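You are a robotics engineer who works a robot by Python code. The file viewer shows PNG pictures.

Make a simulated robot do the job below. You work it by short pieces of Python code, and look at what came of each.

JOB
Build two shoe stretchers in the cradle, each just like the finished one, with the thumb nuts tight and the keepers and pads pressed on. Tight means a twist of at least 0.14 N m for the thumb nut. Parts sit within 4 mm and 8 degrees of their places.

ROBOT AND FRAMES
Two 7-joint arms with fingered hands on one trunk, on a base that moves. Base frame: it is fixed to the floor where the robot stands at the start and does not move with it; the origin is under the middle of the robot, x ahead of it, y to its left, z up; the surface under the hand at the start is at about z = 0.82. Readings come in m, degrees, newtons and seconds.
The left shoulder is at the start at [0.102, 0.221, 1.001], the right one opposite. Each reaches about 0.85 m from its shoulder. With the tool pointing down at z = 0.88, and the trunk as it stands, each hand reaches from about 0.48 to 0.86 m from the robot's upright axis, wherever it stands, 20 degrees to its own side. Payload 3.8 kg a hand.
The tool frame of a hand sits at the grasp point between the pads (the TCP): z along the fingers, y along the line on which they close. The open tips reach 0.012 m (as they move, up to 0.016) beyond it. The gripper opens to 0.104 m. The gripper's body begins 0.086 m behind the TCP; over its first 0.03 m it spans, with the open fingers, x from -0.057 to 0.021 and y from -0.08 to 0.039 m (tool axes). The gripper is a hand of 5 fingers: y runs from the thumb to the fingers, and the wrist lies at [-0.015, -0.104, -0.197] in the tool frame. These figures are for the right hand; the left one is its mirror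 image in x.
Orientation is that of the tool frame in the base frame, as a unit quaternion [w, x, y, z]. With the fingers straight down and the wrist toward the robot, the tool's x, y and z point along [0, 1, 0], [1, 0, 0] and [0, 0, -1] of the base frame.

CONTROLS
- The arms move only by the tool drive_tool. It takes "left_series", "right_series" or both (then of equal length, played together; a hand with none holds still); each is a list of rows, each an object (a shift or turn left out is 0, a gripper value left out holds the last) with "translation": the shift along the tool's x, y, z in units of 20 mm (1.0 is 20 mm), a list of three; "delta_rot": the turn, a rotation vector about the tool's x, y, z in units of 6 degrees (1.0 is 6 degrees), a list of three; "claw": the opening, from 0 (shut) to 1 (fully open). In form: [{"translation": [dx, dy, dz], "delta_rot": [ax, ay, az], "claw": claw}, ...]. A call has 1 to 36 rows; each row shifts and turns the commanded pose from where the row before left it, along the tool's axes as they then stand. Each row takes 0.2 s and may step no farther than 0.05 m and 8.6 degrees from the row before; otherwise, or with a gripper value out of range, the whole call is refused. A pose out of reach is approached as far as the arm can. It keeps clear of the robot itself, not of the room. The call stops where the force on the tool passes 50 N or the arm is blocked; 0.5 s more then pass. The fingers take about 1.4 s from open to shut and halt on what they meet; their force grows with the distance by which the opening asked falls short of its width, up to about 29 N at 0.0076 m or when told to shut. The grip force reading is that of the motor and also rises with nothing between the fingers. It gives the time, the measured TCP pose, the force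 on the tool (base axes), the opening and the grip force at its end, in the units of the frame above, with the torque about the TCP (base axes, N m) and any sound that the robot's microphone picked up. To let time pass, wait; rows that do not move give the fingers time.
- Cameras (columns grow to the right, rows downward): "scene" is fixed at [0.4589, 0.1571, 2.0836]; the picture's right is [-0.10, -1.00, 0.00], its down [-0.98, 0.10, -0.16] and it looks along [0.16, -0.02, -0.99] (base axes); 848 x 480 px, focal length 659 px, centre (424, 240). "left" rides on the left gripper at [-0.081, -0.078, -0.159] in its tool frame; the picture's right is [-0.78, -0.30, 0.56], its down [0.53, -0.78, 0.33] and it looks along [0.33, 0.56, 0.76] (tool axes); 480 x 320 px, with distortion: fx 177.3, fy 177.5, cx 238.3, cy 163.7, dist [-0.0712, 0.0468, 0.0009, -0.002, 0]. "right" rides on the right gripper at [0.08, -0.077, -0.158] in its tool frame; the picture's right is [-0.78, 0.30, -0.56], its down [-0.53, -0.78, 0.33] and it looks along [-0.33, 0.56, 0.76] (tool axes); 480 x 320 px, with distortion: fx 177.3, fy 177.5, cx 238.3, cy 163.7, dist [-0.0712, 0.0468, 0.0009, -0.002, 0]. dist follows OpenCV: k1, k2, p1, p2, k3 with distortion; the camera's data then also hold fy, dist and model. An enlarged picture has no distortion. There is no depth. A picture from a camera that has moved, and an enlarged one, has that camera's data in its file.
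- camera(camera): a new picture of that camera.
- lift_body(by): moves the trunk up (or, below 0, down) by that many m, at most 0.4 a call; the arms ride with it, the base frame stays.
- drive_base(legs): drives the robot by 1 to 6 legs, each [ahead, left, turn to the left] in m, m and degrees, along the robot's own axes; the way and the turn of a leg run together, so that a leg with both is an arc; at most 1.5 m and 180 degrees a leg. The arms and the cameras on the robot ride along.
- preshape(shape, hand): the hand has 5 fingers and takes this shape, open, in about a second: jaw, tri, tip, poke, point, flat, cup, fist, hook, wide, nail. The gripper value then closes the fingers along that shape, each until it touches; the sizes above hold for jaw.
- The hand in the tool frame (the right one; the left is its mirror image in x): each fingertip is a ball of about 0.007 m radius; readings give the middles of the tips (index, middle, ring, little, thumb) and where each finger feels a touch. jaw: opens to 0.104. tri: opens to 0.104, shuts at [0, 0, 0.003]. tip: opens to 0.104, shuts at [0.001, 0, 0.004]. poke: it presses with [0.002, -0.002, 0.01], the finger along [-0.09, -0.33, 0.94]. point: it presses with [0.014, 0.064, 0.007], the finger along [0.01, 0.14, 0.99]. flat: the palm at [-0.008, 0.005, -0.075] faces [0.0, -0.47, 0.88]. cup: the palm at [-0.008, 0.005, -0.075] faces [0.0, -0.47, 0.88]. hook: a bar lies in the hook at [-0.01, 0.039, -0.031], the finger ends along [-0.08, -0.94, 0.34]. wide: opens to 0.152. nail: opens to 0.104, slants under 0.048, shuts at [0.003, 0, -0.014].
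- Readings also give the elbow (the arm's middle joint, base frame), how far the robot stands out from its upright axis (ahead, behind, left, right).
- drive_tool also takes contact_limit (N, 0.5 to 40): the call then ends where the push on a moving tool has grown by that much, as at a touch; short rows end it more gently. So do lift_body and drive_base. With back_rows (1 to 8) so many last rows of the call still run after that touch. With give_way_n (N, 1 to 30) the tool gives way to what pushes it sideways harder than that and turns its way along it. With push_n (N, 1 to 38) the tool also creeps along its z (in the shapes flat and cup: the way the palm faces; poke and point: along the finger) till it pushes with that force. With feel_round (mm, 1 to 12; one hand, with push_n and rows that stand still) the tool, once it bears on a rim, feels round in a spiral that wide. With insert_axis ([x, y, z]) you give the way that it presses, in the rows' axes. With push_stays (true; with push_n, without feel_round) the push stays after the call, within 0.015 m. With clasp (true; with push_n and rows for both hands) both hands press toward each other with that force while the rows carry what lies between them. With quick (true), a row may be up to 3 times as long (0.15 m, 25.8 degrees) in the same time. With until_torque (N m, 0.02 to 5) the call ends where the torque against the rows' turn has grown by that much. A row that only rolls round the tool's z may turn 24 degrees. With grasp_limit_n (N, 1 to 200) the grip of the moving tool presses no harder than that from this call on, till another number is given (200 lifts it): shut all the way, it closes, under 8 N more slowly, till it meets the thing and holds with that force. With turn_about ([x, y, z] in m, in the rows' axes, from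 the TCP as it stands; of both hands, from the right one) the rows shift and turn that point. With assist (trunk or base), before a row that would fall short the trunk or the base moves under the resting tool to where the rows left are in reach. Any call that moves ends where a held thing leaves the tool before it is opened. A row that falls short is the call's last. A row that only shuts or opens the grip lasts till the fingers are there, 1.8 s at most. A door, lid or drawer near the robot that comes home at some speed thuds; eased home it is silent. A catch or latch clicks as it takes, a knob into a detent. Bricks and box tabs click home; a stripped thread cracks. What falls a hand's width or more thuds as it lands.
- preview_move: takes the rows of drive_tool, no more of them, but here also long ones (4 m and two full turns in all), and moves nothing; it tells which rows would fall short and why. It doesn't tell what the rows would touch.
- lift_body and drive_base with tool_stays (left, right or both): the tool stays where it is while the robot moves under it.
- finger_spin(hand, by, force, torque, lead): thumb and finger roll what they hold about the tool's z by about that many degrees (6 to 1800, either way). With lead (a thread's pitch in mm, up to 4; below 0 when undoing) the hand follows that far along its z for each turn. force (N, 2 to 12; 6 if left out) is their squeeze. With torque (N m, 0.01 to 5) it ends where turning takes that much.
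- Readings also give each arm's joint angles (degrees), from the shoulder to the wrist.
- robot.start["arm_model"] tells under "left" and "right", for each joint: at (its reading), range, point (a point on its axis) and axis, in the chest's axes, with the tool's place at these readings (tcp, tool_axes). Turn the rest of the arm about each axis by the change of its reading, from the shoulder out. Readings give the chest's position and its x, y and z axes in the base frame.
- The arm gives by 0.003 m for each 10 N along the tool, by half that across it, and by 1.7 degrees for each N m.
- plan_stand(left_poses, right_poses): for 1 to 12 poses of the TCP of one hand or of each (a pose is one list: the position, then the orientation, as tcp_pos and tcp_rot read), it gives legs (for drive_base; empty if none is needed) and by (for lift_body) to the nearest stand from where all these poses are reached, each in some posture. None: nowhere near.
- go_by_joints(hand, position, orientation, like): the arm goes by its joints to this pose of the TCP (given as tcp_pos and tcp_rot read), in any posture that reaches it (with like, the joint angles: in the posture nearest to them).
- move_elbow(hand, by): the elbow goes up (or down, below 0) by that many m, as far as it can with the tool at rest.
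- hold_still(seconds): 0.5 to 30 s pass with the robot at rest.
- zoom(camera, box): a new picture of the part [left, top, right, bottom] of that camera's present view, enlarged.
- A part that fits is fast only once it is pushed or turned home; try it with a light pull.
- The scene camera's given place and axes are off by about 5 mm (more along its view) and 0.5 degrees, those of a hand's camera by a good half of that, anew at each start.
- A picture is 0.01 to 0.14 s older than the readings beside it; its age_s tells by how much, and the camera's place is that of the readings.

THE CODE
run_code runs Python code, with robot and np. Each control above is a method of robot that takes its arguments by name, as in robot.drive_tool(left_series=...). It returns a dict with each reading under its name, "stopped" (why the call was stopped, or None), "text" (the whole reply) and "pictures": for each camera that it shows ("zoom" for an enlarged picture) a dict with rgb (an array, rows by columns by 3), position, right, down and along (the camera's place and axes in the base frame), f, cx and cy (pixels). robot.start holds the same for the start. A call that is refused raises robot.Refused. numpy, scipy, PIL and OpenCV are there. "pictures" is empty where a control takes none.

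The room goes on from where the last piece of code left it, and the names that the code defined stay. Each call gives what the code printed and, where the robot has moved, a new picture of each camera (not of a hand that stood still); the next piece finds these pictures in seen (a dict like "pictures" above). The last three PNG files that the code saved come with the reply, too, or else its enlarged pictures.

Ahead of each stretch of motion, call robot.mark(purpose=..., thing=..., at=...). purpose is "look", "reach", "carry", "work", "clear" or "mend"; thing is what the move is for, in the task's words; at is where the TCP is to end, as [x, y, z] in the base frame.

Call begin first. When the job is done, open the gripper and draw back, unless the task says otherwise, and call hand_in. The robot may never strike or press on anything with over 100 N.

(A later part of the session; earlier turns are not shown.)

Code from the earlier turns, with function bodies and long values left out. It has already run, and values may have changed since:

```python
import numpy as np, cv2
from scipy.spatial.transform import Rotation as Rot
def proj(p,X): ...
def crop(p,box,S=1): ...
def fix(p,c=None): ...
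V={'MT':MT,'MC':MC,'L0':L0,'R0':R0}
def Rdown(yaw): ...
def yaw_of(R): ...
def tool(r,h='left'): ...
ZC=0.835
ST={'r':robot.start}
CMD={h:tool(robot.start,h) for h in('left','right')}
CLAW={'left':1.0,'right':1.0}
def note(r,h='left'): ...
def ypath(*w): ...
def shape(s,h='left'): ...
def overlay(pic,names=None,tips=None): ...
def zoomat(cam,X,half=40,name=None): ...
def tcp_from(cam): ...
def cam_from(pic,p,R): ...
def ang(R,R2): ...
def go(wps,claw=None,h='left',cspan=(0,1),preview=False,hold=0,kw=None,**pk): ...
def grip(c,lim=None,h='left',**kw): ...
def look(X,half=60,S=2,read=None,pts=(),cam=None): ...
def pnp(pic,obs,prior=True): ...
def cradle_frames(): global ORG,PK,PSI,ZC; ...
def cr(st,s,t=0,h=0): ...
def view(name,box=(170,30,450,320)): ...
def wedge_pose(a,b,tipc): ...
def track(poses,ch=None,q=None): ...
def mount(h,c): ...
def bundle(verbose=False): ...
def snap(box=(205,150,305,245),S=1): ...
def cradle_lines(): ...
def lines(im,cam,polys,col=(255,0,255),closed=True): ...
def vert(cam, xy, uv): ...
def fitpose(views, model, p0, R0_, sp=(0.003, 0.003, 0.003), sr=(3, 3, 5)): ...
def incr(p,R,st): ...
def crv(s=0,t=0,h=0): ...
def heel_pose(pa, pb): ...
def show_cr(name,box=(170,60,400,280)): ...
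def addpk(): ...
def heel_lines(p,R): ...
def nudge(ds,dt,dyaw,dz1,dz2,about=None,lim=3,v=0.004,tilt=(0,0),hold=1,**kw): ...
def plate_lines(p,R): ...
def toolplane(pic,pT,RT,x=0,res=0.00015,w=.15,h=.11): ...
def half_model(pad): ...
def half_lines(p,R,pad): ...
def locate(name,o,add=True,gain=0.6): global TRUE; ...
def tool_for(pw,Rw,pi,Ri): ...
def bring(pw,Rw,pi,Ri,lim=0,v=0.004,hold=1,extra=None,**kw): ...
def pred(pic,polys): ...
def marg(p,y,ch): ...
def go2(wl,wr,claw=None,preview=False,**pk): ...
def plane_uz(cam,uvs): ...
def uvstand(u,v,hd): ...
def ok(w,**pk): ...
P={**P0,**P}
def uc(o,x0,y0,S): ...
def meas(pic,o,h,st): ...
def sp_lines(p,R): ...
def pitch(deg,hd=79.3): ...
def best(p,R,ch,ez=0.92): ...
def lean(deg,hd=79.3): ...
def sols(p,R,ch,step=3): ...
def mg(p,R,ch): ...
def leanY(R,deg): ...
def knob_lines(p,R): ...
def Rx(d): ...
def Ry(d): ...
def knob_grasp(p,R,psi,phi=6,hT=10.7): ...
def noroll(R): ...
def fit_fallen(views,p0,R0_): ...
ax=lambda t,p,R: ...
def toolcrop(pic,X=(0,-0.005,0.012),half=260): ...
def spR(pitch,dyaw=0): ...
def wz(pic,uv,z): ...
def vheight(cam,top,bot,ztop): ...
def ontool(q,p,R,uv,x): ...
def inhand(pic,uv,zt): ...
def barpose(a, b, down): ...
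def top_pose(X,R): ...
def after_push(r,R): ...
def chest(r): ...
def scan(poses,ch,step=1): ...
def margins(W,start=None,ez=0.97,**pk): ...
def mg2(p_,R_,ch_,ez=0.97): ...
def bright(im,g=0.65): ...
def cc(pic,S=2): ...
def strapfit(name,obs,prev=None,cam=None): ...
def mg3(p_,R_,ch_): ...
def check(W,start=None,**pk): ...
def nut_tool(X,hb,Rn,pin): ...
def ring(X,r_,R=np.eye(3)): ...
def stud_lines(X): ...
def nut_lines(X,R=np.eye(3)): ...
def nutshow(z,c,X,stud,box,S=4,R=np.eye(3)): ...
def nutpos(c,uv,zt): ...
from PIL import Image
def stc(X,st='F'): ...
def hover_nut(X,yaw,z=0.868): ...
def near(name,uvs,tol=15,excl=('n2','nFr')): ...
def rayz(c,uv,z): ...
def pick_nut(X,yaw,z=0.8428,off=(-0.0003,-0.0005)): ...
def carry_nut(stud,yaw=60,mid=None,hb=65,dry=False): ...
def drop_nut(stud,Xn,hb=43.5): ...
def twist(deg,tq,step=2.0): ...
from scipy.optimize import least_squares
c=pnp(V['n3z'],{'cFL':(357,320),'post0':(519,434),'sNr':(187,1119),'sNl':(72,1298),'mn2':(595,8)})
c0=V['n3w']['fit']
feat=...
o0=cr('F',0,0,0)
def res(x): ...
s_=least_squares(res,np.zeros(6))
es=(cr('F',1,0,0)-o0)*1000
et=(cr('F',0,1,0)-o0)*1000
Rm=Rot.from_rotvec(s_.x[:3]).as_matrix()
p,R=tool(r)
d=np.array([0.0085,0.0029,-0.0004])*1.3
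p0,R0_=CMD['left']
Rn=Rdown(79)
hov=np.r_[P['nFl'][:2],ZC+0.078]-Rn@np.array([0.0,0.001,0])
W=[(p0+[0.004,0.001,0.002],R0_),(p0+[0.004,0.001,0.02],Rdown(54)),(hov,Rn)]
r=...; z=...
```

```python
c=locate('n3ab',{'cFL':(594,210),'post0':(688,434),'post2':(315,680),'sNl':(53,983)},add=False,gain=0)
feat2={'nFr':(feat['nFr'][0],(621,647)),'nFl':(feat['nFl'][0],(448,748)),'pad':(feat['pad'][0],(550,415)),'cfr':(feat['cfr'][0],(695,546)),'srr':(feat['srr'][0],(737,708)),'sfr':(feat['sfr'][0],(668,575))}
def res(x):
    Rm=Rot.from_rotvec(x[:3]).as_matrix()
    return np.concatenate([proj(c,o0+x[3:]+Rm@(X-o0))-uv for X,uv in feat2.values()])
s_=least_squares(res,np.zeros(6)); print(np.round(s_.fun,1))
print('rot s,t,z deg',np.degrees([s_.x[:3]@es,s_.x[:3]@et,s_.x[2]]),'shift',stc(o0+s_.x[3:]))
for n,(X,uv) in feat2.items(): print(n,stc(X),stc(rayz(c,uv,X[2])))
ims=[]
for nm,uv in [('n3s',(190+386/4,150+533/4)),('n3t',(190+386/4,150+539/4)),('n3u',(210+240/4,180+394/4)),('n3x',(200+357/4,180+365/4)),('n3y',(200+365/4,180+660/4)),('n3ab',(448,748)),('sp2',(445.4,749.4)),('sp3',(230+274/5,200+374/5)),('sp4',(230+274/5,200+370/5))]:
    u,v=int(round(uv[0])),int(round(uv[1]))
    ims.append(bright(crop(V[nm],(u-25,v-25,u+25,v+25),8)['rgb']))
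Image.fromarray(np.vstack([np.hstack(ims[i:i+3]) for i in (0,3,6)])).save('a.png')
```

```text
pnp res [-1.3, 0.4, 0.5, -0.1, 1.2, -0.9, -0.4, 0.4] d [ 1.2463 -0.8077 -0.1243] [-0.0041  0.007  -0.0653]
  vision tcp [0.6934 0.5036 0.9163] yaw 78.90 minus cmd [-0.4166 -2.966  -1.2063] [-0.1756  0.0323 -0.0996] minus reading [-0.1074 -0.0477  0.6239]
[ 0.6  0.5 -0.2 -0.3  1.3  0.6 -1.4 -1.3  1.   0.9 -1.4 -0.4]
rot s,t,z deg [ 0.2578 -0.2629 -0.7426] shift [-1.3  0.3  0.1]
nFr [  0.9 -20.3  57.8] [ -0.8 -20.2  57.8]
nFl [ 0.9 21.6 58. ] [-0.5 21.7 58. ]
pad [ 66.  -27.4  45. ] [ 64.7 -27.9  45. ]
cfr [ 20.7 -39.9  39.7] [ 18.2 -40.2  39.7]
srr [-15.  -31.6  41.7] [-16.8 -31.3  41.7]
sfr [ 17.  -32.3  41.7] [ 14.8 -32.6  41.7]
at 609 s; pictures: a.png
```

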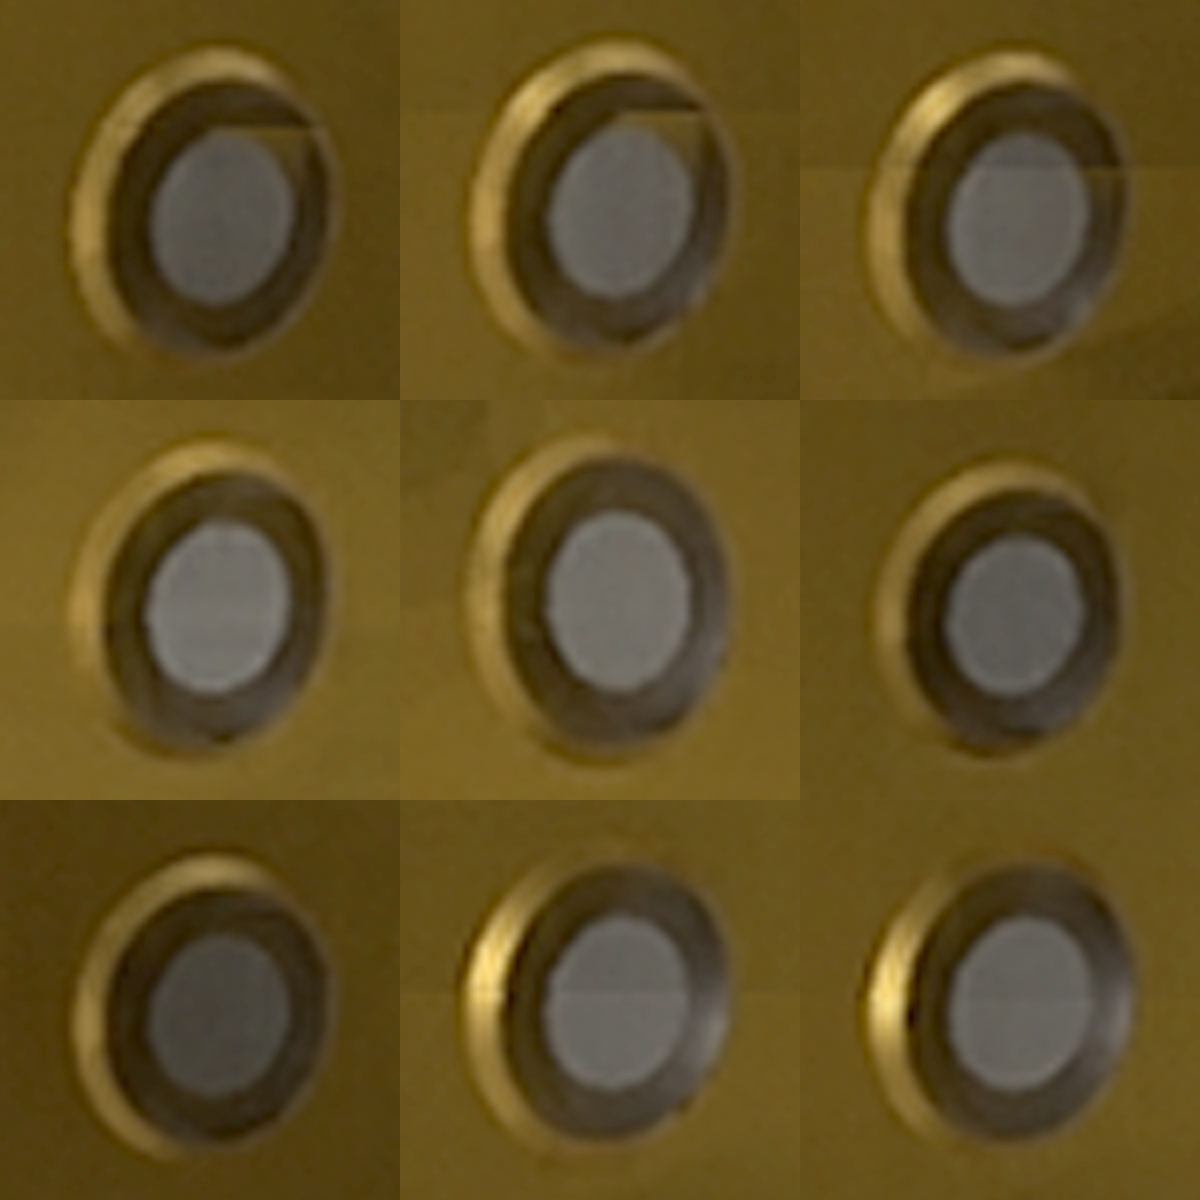

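```python
X=rayz(c,(448,748),ZC+0.058); P['nFl']=X.copy(); P['nFr']=rayz(c,(621,647),ZC+0.0578); P['padF']=rayz(c,(550,415),ZC+0.045)
CMD['left']=(TRUE[0].copy(),CMD['left'][1])
Rn=CMD['left'][1]; tg=np.r_[X[:2],ZC+0.0568]-Rn@np.array([0.0,0.001,0])
robot.mark(purpose='mend', thing='thumb nut', at=list(map(float,tg)))
r=go([(tg,Rn)],vmax=0.005,kw=dict(contact_limit=3))
if not r['stopped']:
    r=robot.drive_tool(left_series=[{'claw':0.0},{}],grasp_limit_n=200); CLAW['left']=0; note(r); print(r['left_fingertips'])
    z=view('n3ac',(190,150,300,260))
    if np.linalg.norm(r['left_mean force'])<2.5:
        robot.mark(purpose='work', thing='thumb nut', at=list(map(float,tg)))
        r=robot.drive_tool(left_series=[{'delta_rot':[0,0,2/6]}]*4, until_torque=0.25); note(r); print(r['left_fingertips'])
        z=view('n3ad',(190,150,300,260))
        a=bright(crop(V['n3ac'],(200,180,400,380),4)['rgb']); b=bright(crop(V['n3ad'],(200,180,400,380),4)['rgb'])
        Image.fromarray(np.hstack([a,b])).save('a.png')
```

```text
t=610.1 stop=None p=[0.6933 0.5059 0.8971] yaw=78.86 tilt=0.16 F=[0.1, 0.5, -0.6] M=[-0.02, 0.01, -0.04] w=0.0376 g=0.0
   q | [46.0, 92.2, -55.6, 79.7, 56.9, -78.6, 100.4] | elbow | [0.3392, 0.4469, 1.1783] | left_touch: [[-0.0131, 0.0272, 0.0124], -, -, -, -] | left joints allow a turn about the tool's z of: [60.0, -60.0] | stops so far: 1
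   rows 5 err mm [0.063  0.8514 0.7698] deg [-0.1251 -0.1031 -0.136 ]
t=611.8 stop=None p=[0.6934 0.5056 0.8968] yaw=78.86 tilt=0.26 F=[-0.6, -0.2, -0.6] M=[0.01, 0.01, -0.03] w=0.0127 g=20.6
   q | [46.0, 92.2, -55.6, 79.7, 56.9, -78.5, 100.3] | elbow | [0.3406, 0.4468, 1.1807] | left_mean force: [0.14, 0.56, 0.83] | left_touch: [[-0.0066, 0.0087, 0.0039], [0.007, 0.0067, 0.0033], -, -, [-0.0004, -0.01, 0.0029]] | right_mean force: [0.12, -0.28, 0.02] | left joints allow a turn about the tool's z of: [60.0, -60.0] | stops so far: 1
[[-0.009, 0.0126, 0.0039], [0.0091, 0.011, 0.0026], [0.0247, -0.0064, -0.0584], [0.0365, -0.0084, -0.0645], [0.0002, -0.0146, 0.0029]]
t=613.1 stop=None p=[0.6932 0.5066 0.8972] yaw=71.00 tilt=0.11 F=[0.5, -1.0, 0.7] M=[0.01, -0.01, 0.01] w=0.0093 g=24.8
   q | [44.8, 95.6, -57.1, 82.7, 58.2, -72.0, 95.6] | elbow | [0.3304, 0.4525, 1.1927] | left_touch: [[-0.0072, 0.0093, 0.004], [0.0056, 0.0069, 0.0027], -, -, [-0.002, -0.0107, 0.0024]] | left joints allow a turn about the tool's z of: [50.0, -70.0] | stops so far: 1
[[-0.009, 0.0126, 0.0039], [0.008, 0.0101, 0.0032], [0.0253, -0.0058, -0.0643], [0.0376, -0.0059, -0.07], [-0.0025, -0.0148, 0.0026]]
at 613 s; pictures: scene, left, a.png
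```

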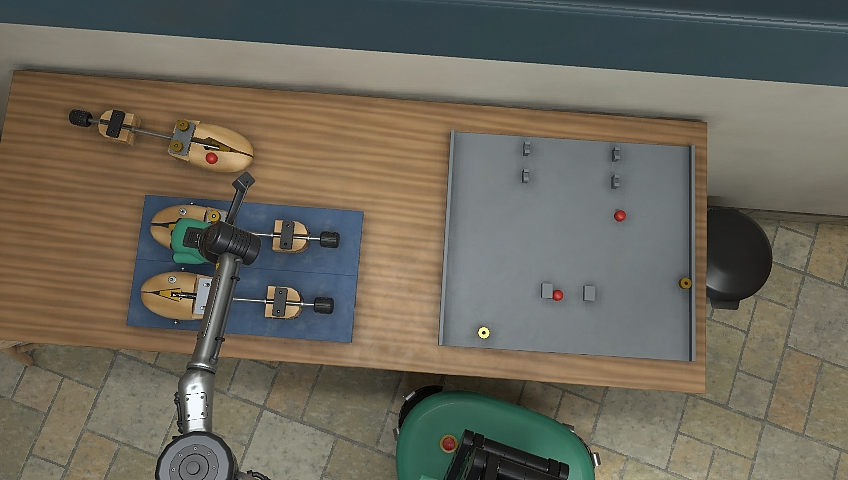

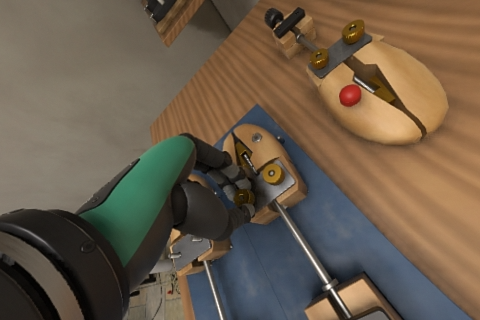

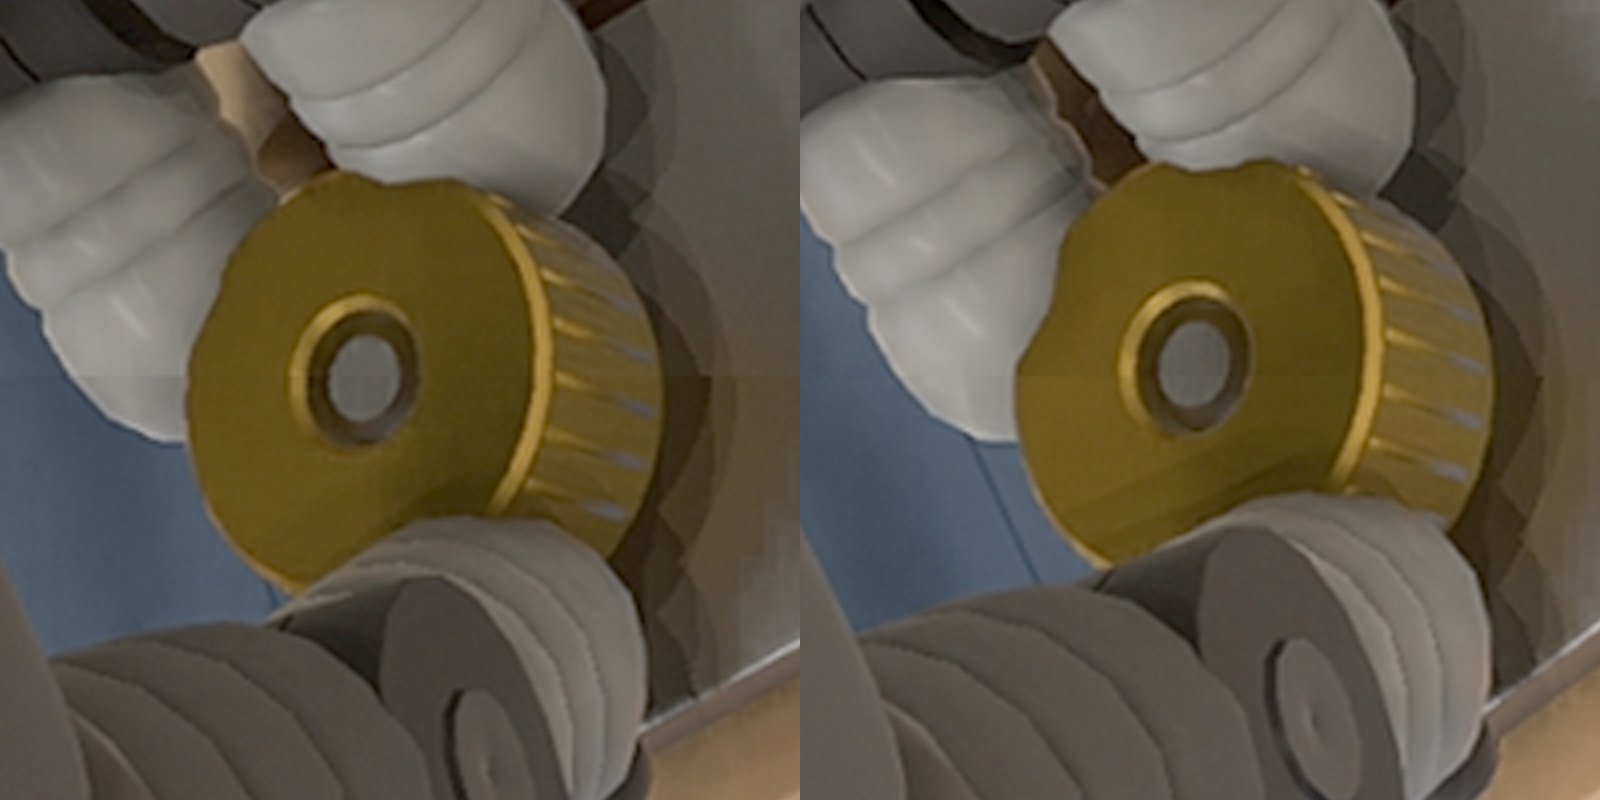

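```python
r=robot.drive_tool(left_series=[{'delta_rot':[0,0,2/6]}]*3, until_torque=0.22); note(r); print(r['left_fingertips'])
z=view('n3ae',(190,150,300,260))
a=bright(crop(V['n3ad'],(200,180,400,380),4)['rgb']); b=bright(crop(V['n3ae'],(200,180,400,380),4)['rgb'])
Image.fromarray(np.hstack([a,b])).save('a.png')
```

```text
t=614.3 stop=None p=[0.6923 0.5067 0.8963] yaw=65.18 tilt=0.26 F=[-1.0, 0.6, -0.6] M=[0.02, 0.0, 0.14] w=0.009 g=29.2
   q | [44.0, 98.1, -58.4, 84.6, 59.2, -66.8, 91.9] | elbow | [0.3207, 0.4543, 1.2008] | left_touch: [[-0.008, 0.0089, 0.004], [0.0043, 0.0062, 0.0032], -, -, [-0.0025, -0.0103, 0.0023]] | left joints allow a turn about the tool's z of: [50.0, -70.0] | stops so far: 1
[[-0.0104, 0.0125, 0.004], [0.008, 0.0101, 0.0032], [0.0245, -0.005, -0.0659], [0.0369, -0.0055, -0.0705], [-0.0027, -0.0147, 0.0027]]
at 614 s; pictures: scene, left, a.png
```

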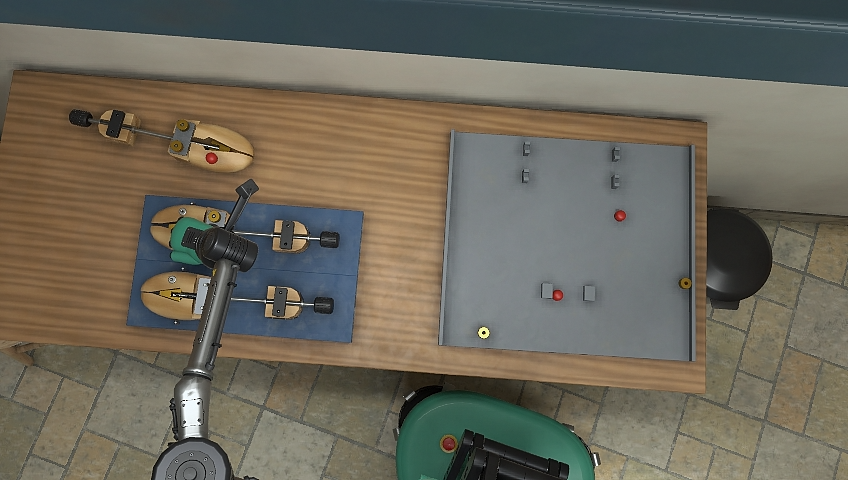

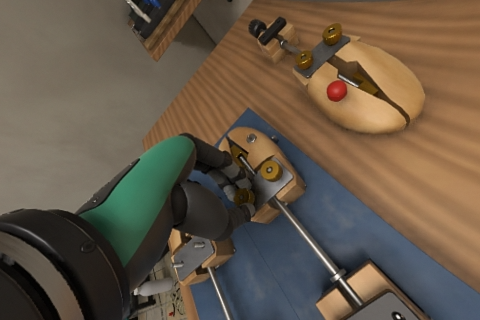

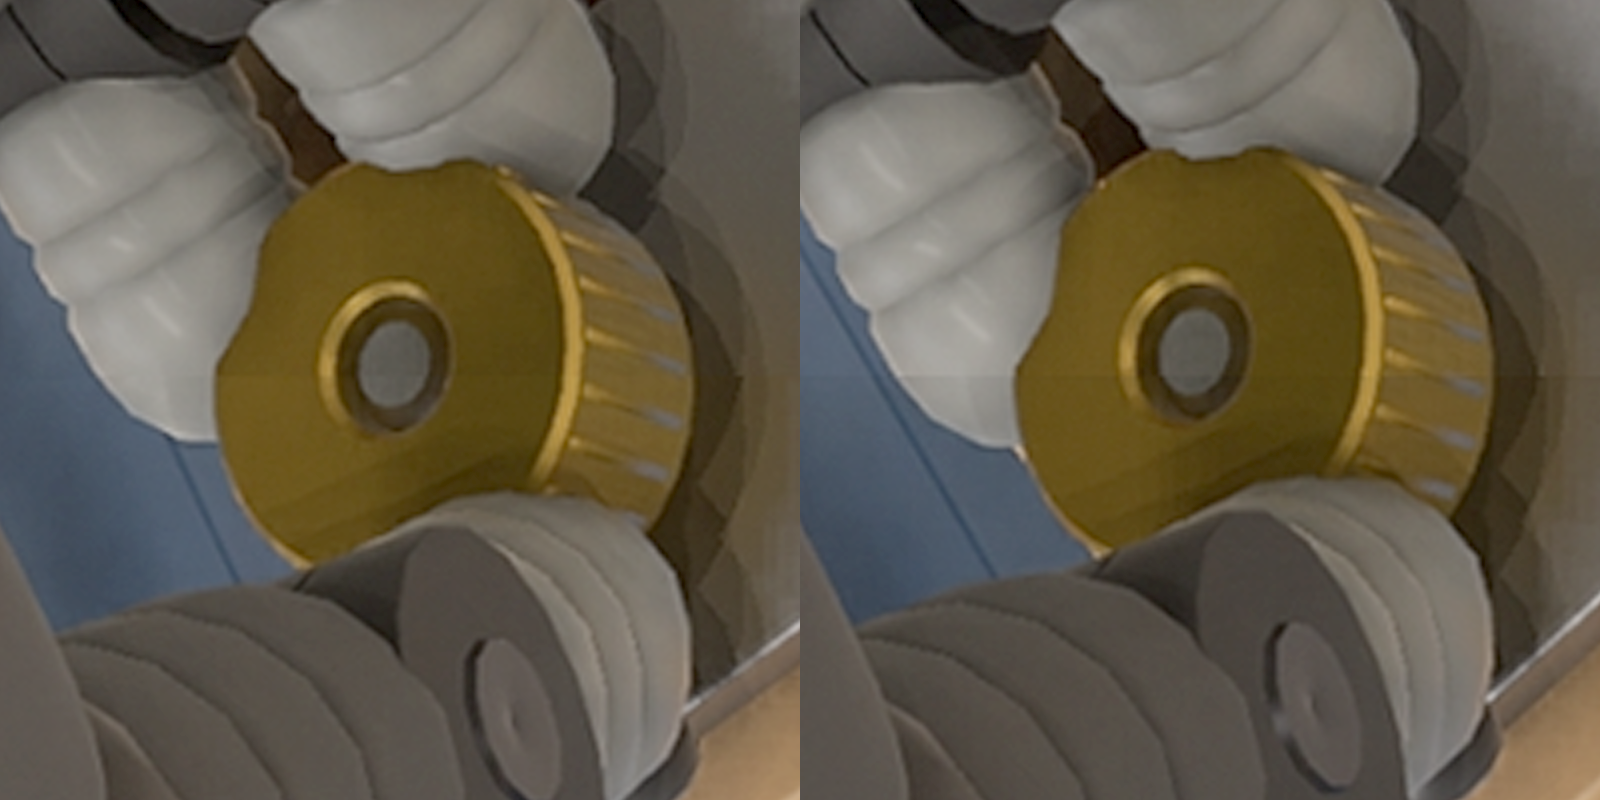

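```python
r=robot.drive_tool(left_series=[{'delta_rot':[0,0,2/6]}]*2); note(r); print(r['left_fingertips'])
z=view('n3af',(190,150,300,260))
a=bright(crop(V['n3ae'],(200,180,400,380),4)['rgb']); b=bright(crop(V['n3af'],(200,180,400,380),4)['rgb'])
Image.fromarray(np.hstack([a,b])).save('a.png')
```

```text
t=615.1 stop=None p=[0.6925 0.5068 0.8964] yaw=61.15 tilt=0.26 F=[-1.1, 2.6, 0.5] M=[0.0, 0.06, 0.16] w=0.0091 g=29.3
   q | [43.7, 99.4, -59.2, 85.5, 59.9, -63.6, 89.2] | elbow | [0.3193, 0.4566, 1.2059] | left_touch: [[-0.0068, 0.0098, 0.0042], [0.0038, 0.0068, 0.0043], -, -, [-0.0024, -0.0103, 0.0027]] | left joints allow a turn about the tool's z of: [40.0, -80.0] | stops so far: 1
[[-0.0079, 0.013, 0.0042], [0.0074, 0.0083, 0.0032], [0.0245, -0.005, -0.0659], [0.0362, -0.0049, -0.0702], [-0.0038, -0.015, 0.0031]]
at 615 s; pictures: scene, left, a.png
```

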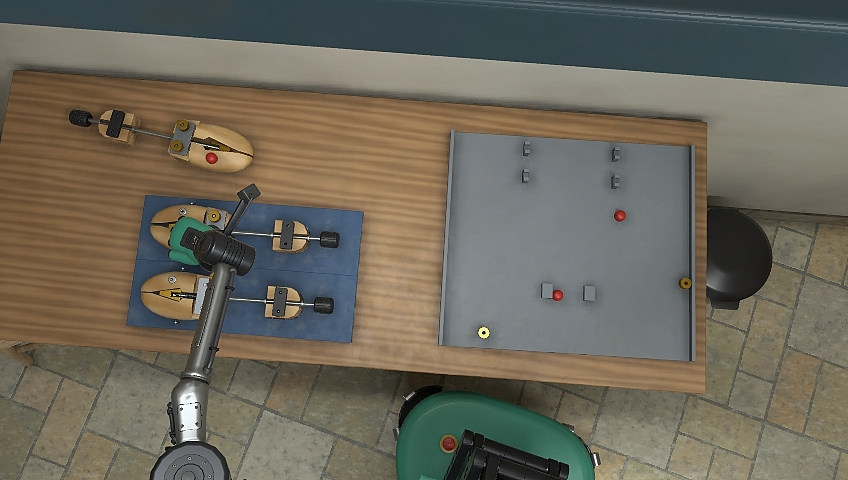

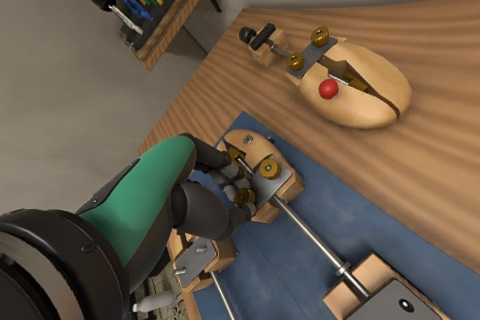

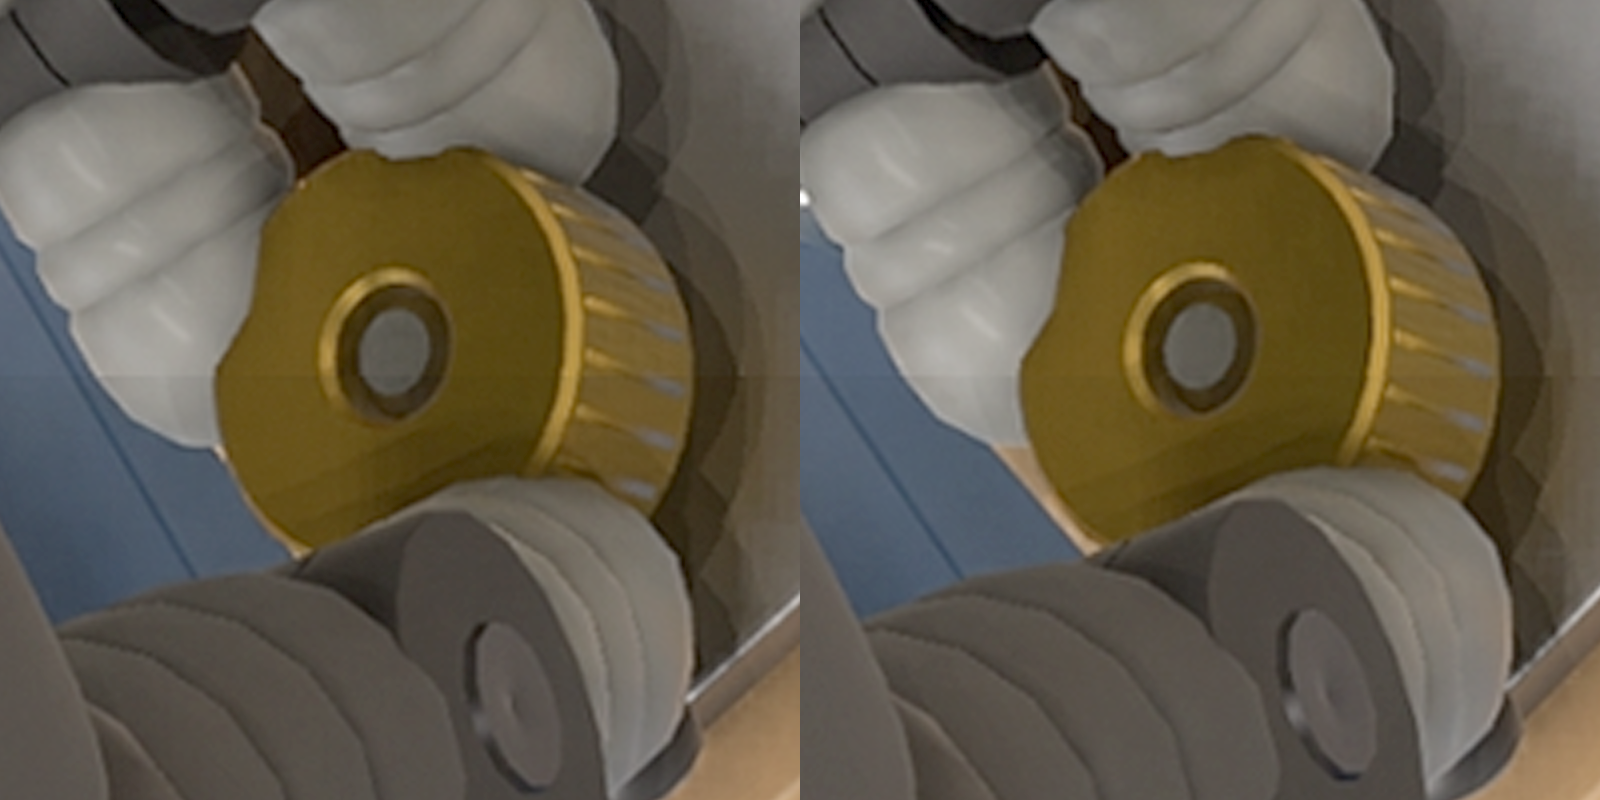

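```python
r=robot.drive_tool(left_series=[{'delta_rot':[0,0,2/6]}]*2); note(r); print(r['left_fingertips'])
z=view('n3ag',(190,150,300,260))
a=bright(crop(V['n3af'],(200,180,400,380),4)['rgb']); b=bright(crop(V['n3ag'],(200,180,400,380),4)['rgb'])
Image.fromarray(np.hstack([a,b])).save('a.png')
```

```text
t=616.0 stop=None p=[0.6932 0.508  0.8988] yaw=56.86 tilt=0.34 F=[1.7, 3.9, 0.0] M=[0.07, 0.05, 0.05] w=0.0078 g=29.1
   q | [43.5, 100.7, -59.8, 85.9, 61.0, -59.9, 85.4] | elbow | [0.3158, 0.4558, 1.2094] | left_touch: [[-0.0062, -0.0003, 0.0003], -, -, -, -] | left joints allow a turn about the tool's z of: [40.0, -80.0] | stops so far: 1
[[-0.0067, 0.0043, 0.0006], [0.0069, 0.0057, 0.001], [0.0245, -0.005, -0.0659], [0.0362, -0.0049, -0.0702], [0.0093, 0.0033, -0.0042]]
at 616 s; pictures: scene, left, a.png
```

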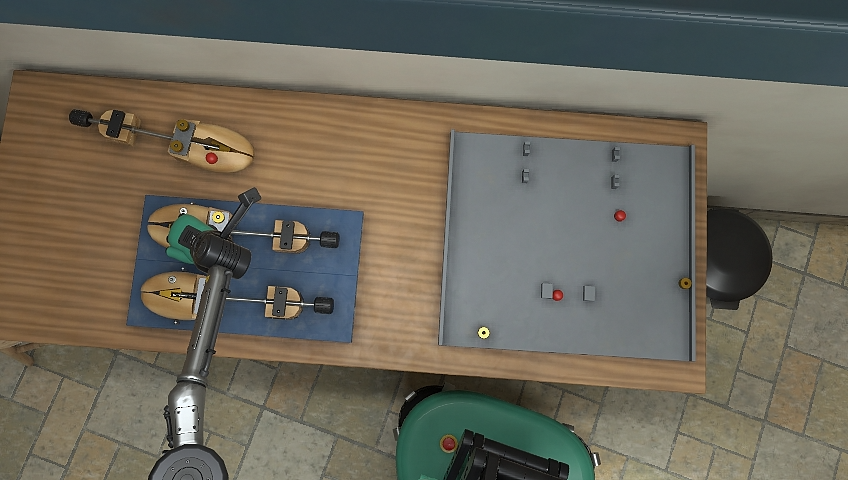

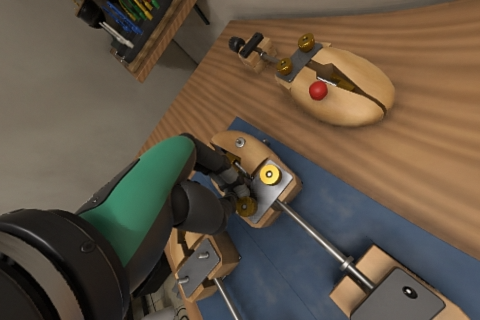

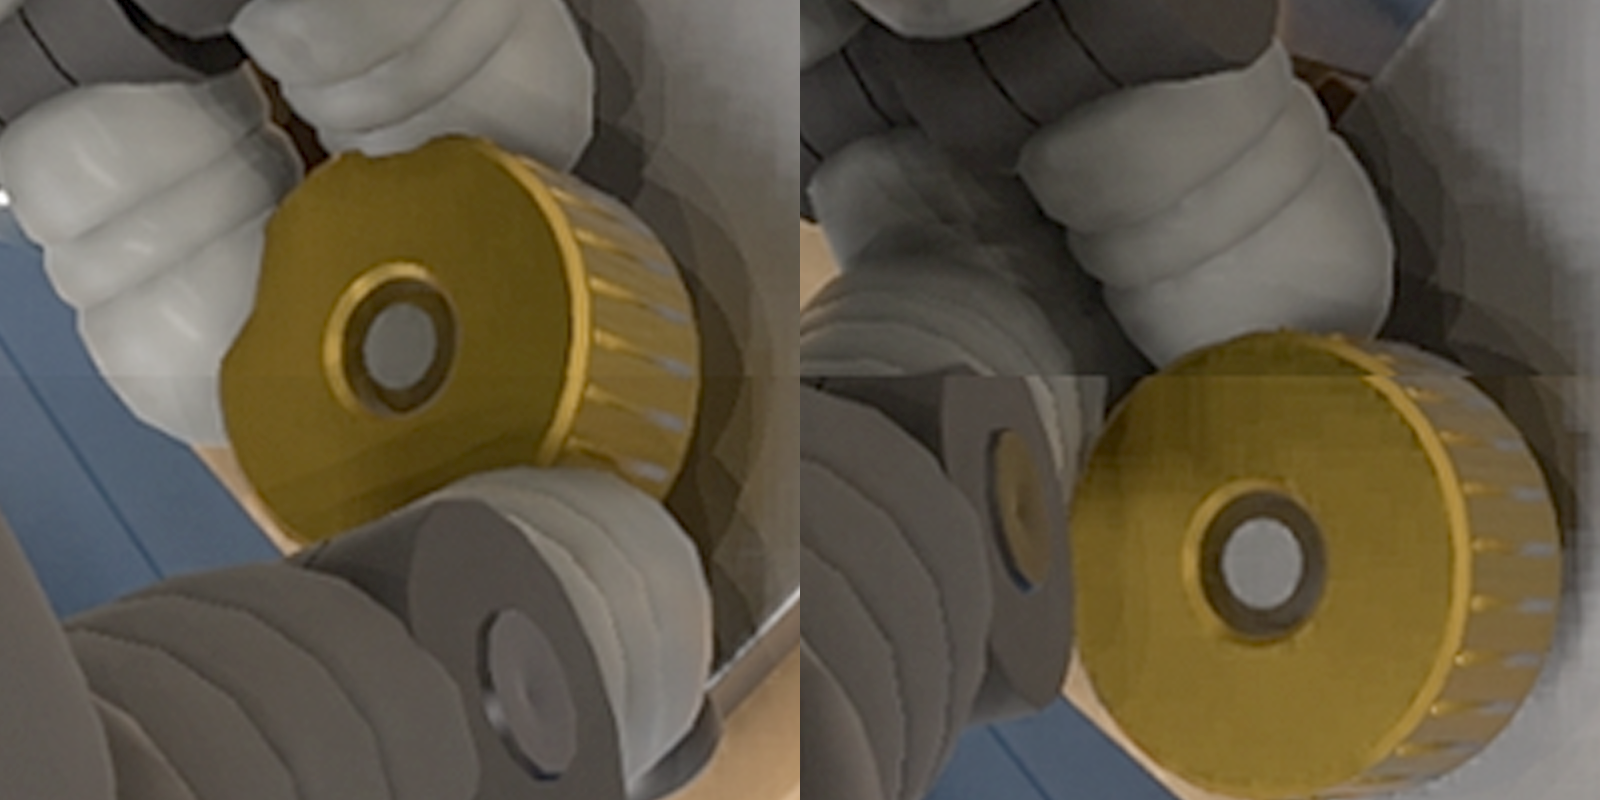

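```python
z=view('n3ah',(170,70,380,290)); q=fix(z); p_,R_=tcp_from(q); print(p_,yaw_of(R_))
Image.fromarray(overlay(dict(z,rgb=bright(z['rgb'])),['cFL','post0','post1','post2','sNr','sNl','nFr','nFl','mn2','padF','padN','hF_fl','hF_fr','Fp1','Fp2'],tips=None)).save('a.png')
z=zoomat('scene',cr('F',-50,0,30),130); Image.fromarray(z['rgb']).save('b.png')
```

```text
[0.6941 0.5066 0.8995] 56.82537831268435
at 616 s; pictures: a.png, b.png
```

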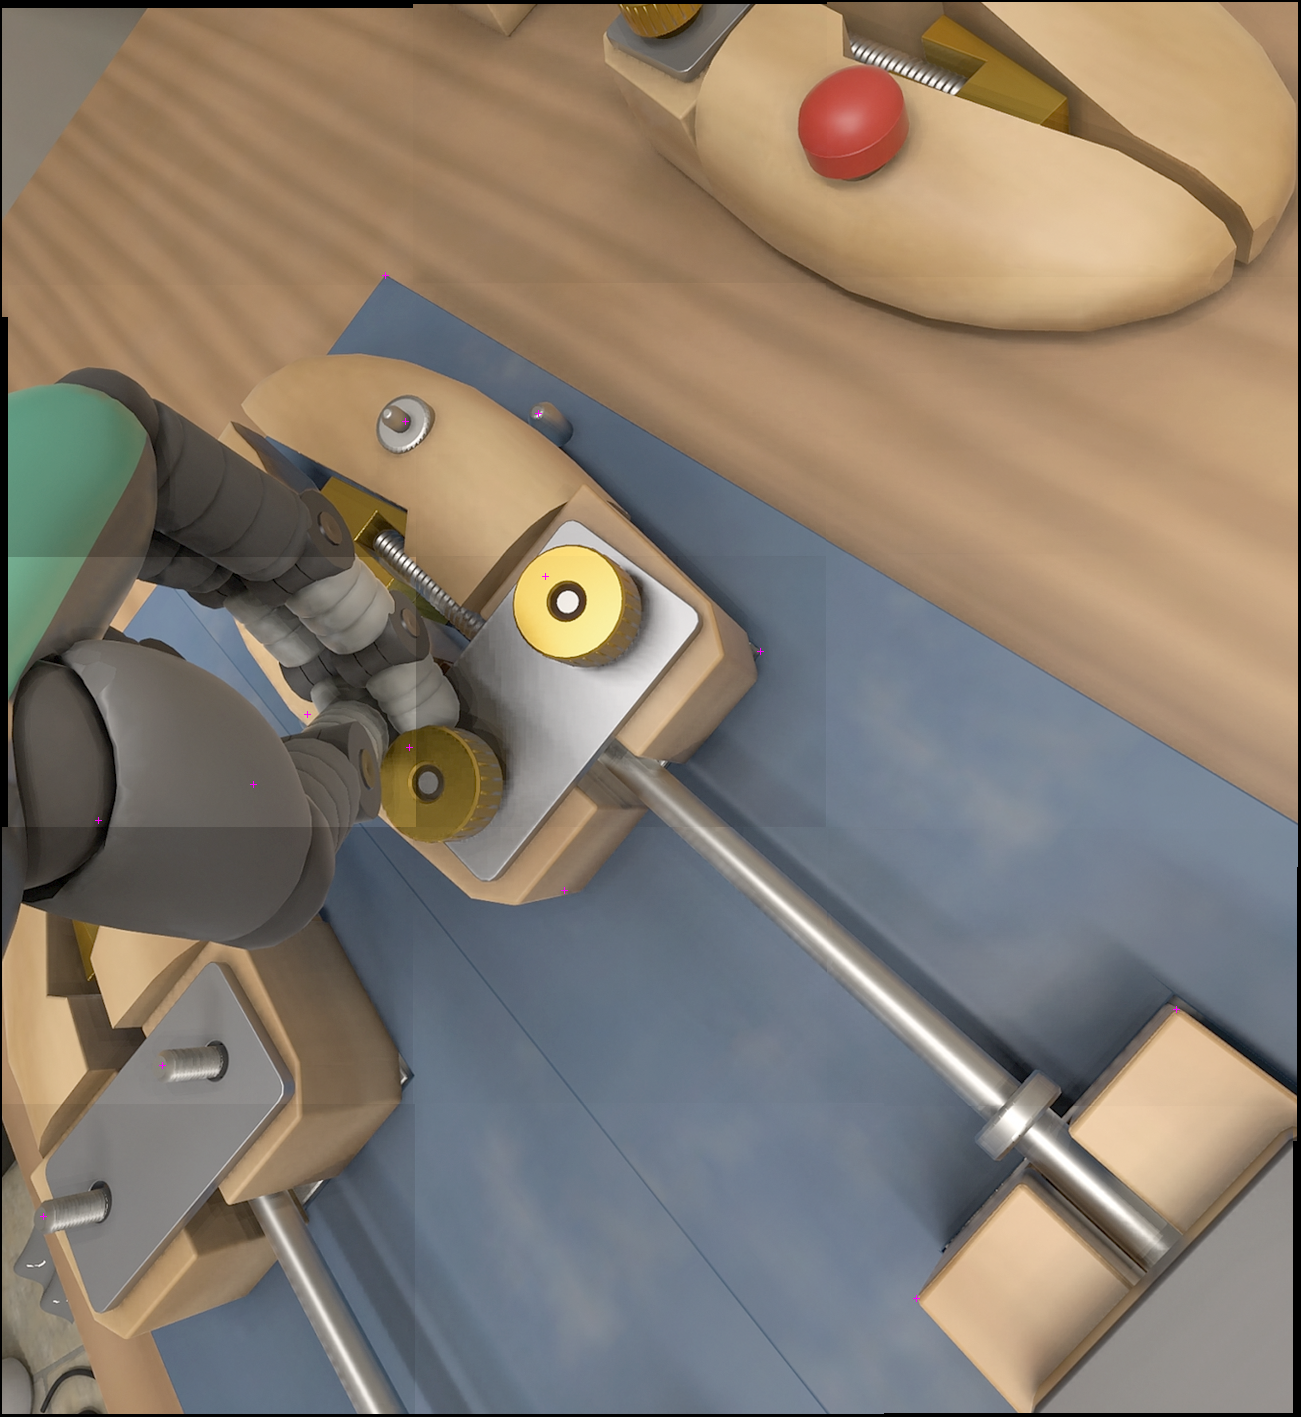

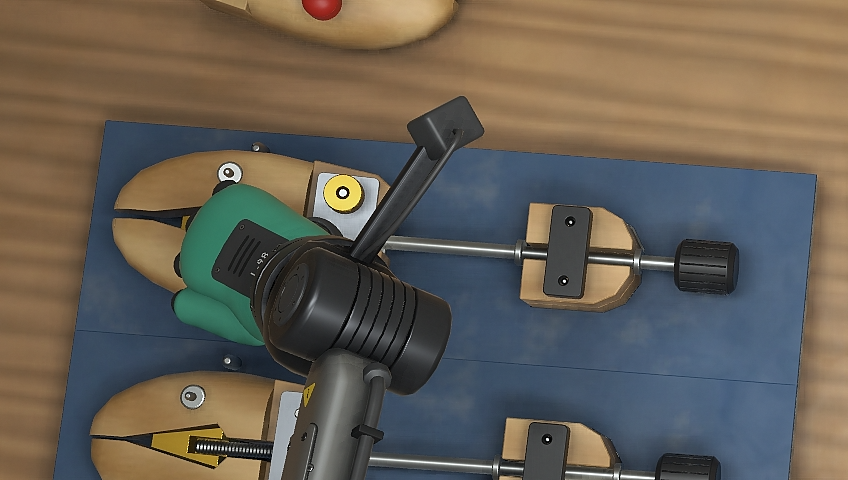

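```python
r=ST['r']; ch=chest(r); p,R=tool(r); CMD['left']=(p,R)
d=es*0.016+et*(-0.001)
robot.mark(purpose='mend', thing='shoe stretcher', at=list(map(float,p+d)))
r=go([(p+d,R)],vmax=0.0014,v0=0.001,vend=0.001)
print(r['left_fingertips'])
z=view('n3ai',(170,70,380,290))
Image.fromarray(overlay(dict(z,rgb=bright(z['rgb'])),['cFL','post0','post1','post2','sNr','sNl','nFr','nFl','mn2','padF','padN','hF_fl','hF_fr','Fp1','Fp2'],tips=None)).save('a.png')
```

```text
t=617.1 stop=stopped in row 2 (left hand): the held thing left the tool; the commanded pose is now the measured one p=[0.697  0.5093 0.9011] yaw=57.01 tilt=0.16 F=[3.4, 3.2, 2.2] M=[0.0, -0.01, 0.03] w=0.0 g=29.3
   q | [43.6, 100.6, -59.5, 85.4, 60.9, -59.9, 85.1] | elbow | [0.3158, 0.4558, 1.2094] | left_touch: [[-0.0024, -0.0039, 0.0016], -, -, -, -] | left joints allow a turn about the tool's z of: [40.0, -80.0] | stops so far: 1 | stopped in row 2 (left hand): the held thing left the tool; the commanded pose is now the measured one
   rows 12 err mm [ -0.1406 -14.2393   2.3   ] deg [ 0.1873 -0.1748  0.1428]
[[-0.0035, 0.0001, 0.0009], [0.0103, 0.0051, 0.0025], [0.0245, -0.005, -0.0659], [0.0362, -0.0049, -0.0702], [0.0095, 0.0036, -0.0029]]
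at 617 s; pictures: scene, left, a.png
```

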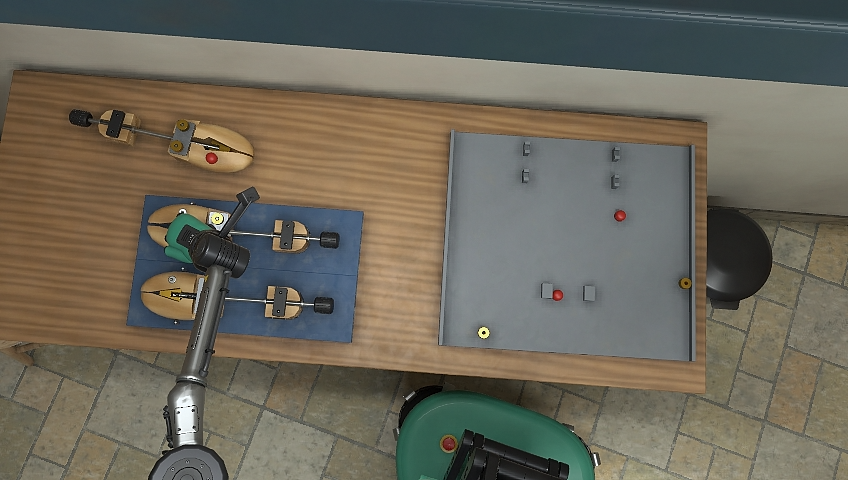

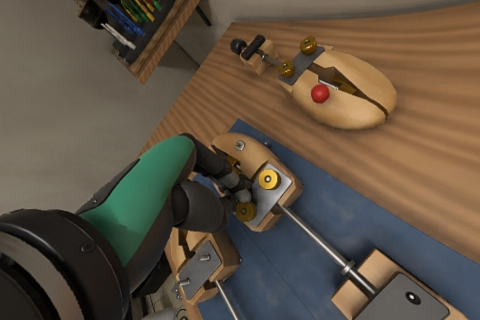

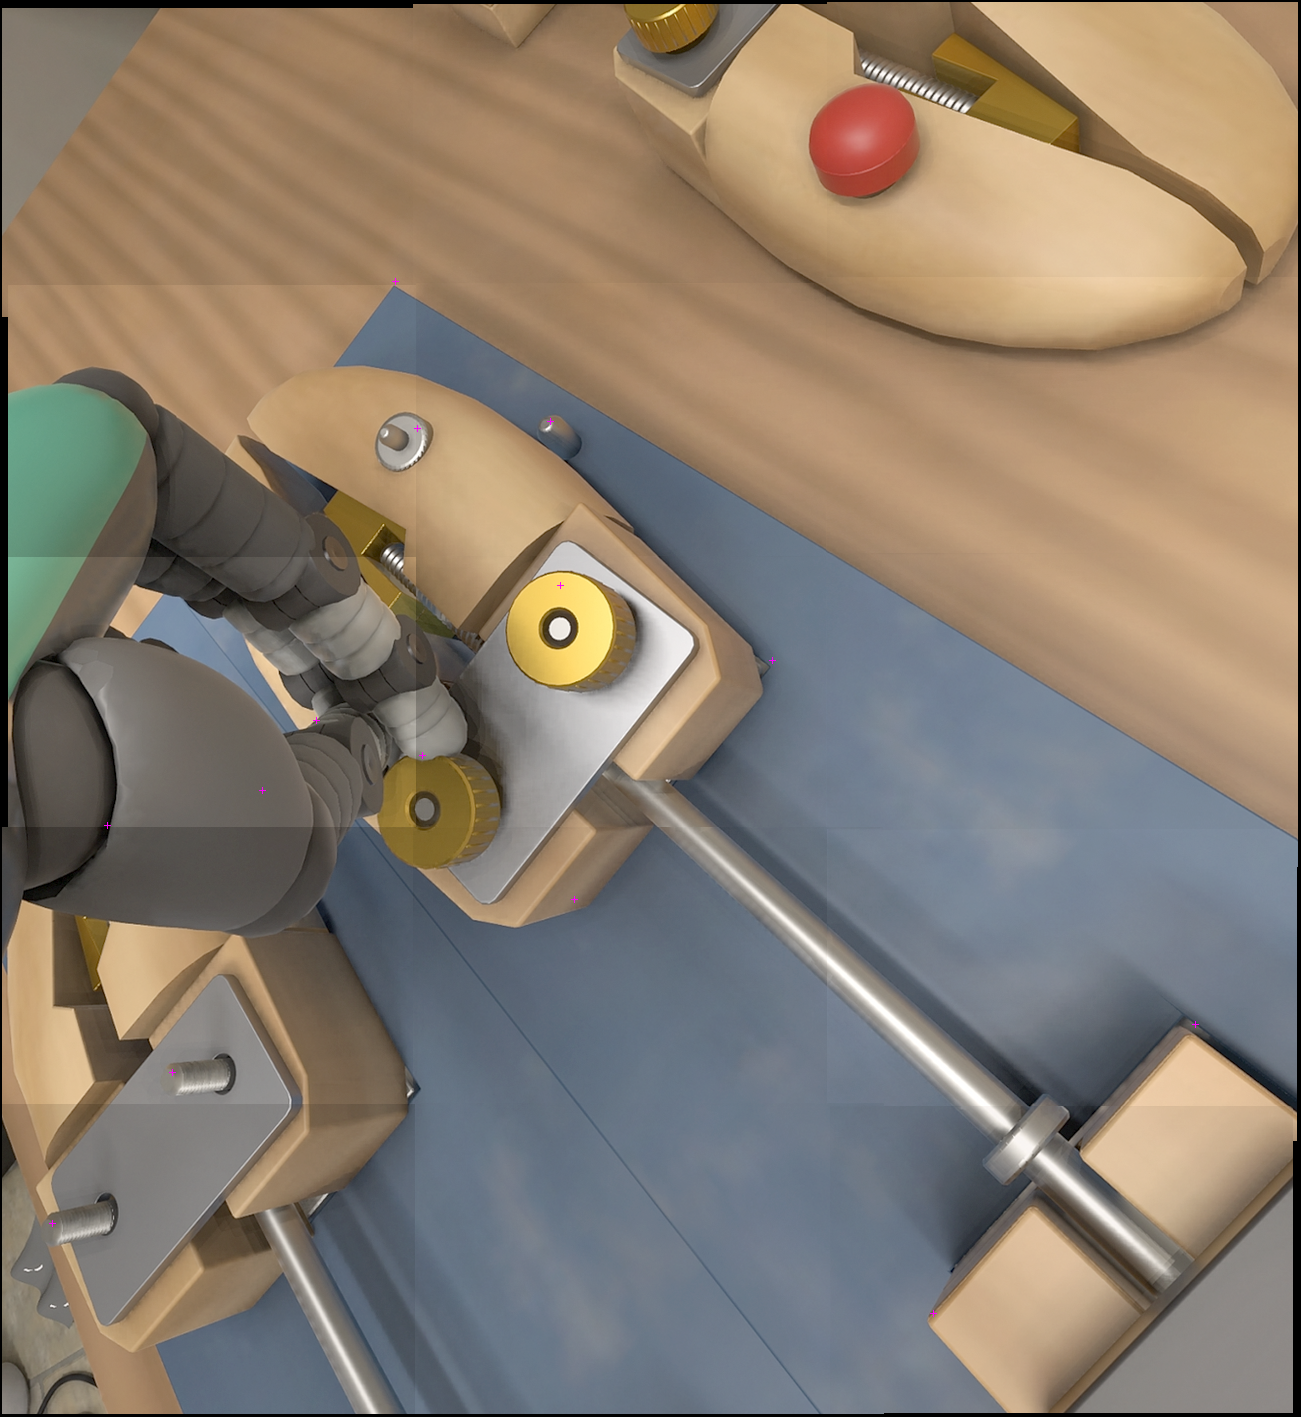

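```python
c=pnp(V['n3ai'],{'cFL':(394,286),'post0':(546,425),'sNr':(171,1079),'sNl':(51,1229)})
cA=V['n3ab']['fit']
featA={'nFr':(rayz(cA,(621,647),ZC+0.0578),(559,628)),'nFl':(rayz(cA,(448,748),ZC+0.058),(423,808)),'pad':(rayz(cA,(550,415),ZC+0.045),(384,432)),'cfr':(rayz(cA,(695,546),ZC+0.0397),(581,505)),'srr':(rayz(cA,(737,708),ZC+0.0417),(691,643)),'sfr':(rayz(cA,(668,575),ZC+0.0417),(566,542))}
def fitF(c,ft):
    def res(x):
        Rm=Rot.from_rotvec(x[:3]).as_matrix()
        return np.concatenate([proj(c,o0+x[3:]+Rm@(X-o0))-uv for X,uv in ft.values()])
    s_=least_squares(res,np.zeros(6)); print(np.round(s_.fun,1)); Rm=Rot.from_rotvec(s_.x[:3]).as_matrix()
    print('rot s,t,z deg',np.degrees([s_.x[:3]@es,s_.x[:3]@et,s_.x[2]]),'shift',stc(o0+s_.x[3:]))
    return lambda X:o0+s_.x[3:]+Rm@(X-o0)
T=fitF(c,featA); dn=P['nFl']-T(P['nFl']); print('nut must move',dn*1000, stc(o0+dn))
for n in ['Fp0','Fp1','Fp2','Fp3']: print(n,stc(T(P[n])))
```

```text
pnp res [-0.6, -0.2, 1.5, 0.6, -0.3, -0.7, -0.1, 0.3] d [ 0.5149 -1.0469 -0.2473] [0.0252 0.0234 0.1025]
  vision tcp [0.6954 0.5089 0.9015] yaw 56.85 minus cmd [-1.5835 -0.3691  0.4002] [ 0.2065 -0.1432 -0.014 ] minus reading [-1.5835 -0.3691  0.4002]
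[-0.2  0.2 -0.1 -0.7 -0.6  0.6 -0.5 -0.8  0.2  0.6  1.1  0.2]
rot s,t,z deg [-4.0092 -8.6216 -0.0061] shift [0.3 0.7 5.2]
nut must move [ 6.1008  7.2549 -2.7958] [ 8.3 -4.7 -2.8]
Fp0 [ 19.6 -33.9  10.6]
Fp1 [-19.4 -33.9   4.6]
Fp2 [-18.9  35.1  -0.2]
Fp3 [20.1 35.3  5.7]
at 617 s; pictures: none, as the robot has not moved
```

```python
r=ST['r']; p,R=tool(r); CMD['left']=(p,R)
d=np.array([0.0115,0.0135,-0.001])
robot.mark(purpose='mend', thing='shoe stretcher', at=list(map(float,p+d)))
r=go([(p+d,R)],vmax=0.0014,v0=0.001,vend=0.001)
print(r['left_fingertips'])
z=view('n3aj',(170,70,380,290))
Image.fromarray(overlay(dict(z,rgb=bright(z['rgb'])),['cFL','post0','post1','post2','sNr','sNl','nFr','nFl','mn2','padF','padN','hF_fl','hF_fr','Fp1','Fp2'],tips=None)).save('a.png')
```

```text
t=620.6 stop=None p=[0.706  0.5216 0.9018] yaw=56.90 tilt=0.26 F=[3.0, -0.7, 3.6] M=[-0.05, -0.05, 0.02] w=0.0 g=29.2
   q | [43.9, 98.0, -58.4, 80.2, 61.6, -59.5, 81.1] | elbow | [0.3231, 0.4532, 1.1981] | left_touch: [[-0.0014, -0.0102, 0.0007], -, -, -, -] | left joints allow a turn about the tool's z of: [40.0, -70.0] | stops so far: 1
   rows 13 err mm [-2.5 -1.2  1.7] deg [-0.1097  0.0324 -0.1099]
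[[-0.0052, -0.0113, -0.0025], [0.0079, 0.0065, 0.0054], [0.0245, -0.005, -0.0659], [0.0362, -0.0049, -0.0702], [0.0082, 0.0037, -0.0018]]
at 621 s; pictures: scene, left, a.png
```

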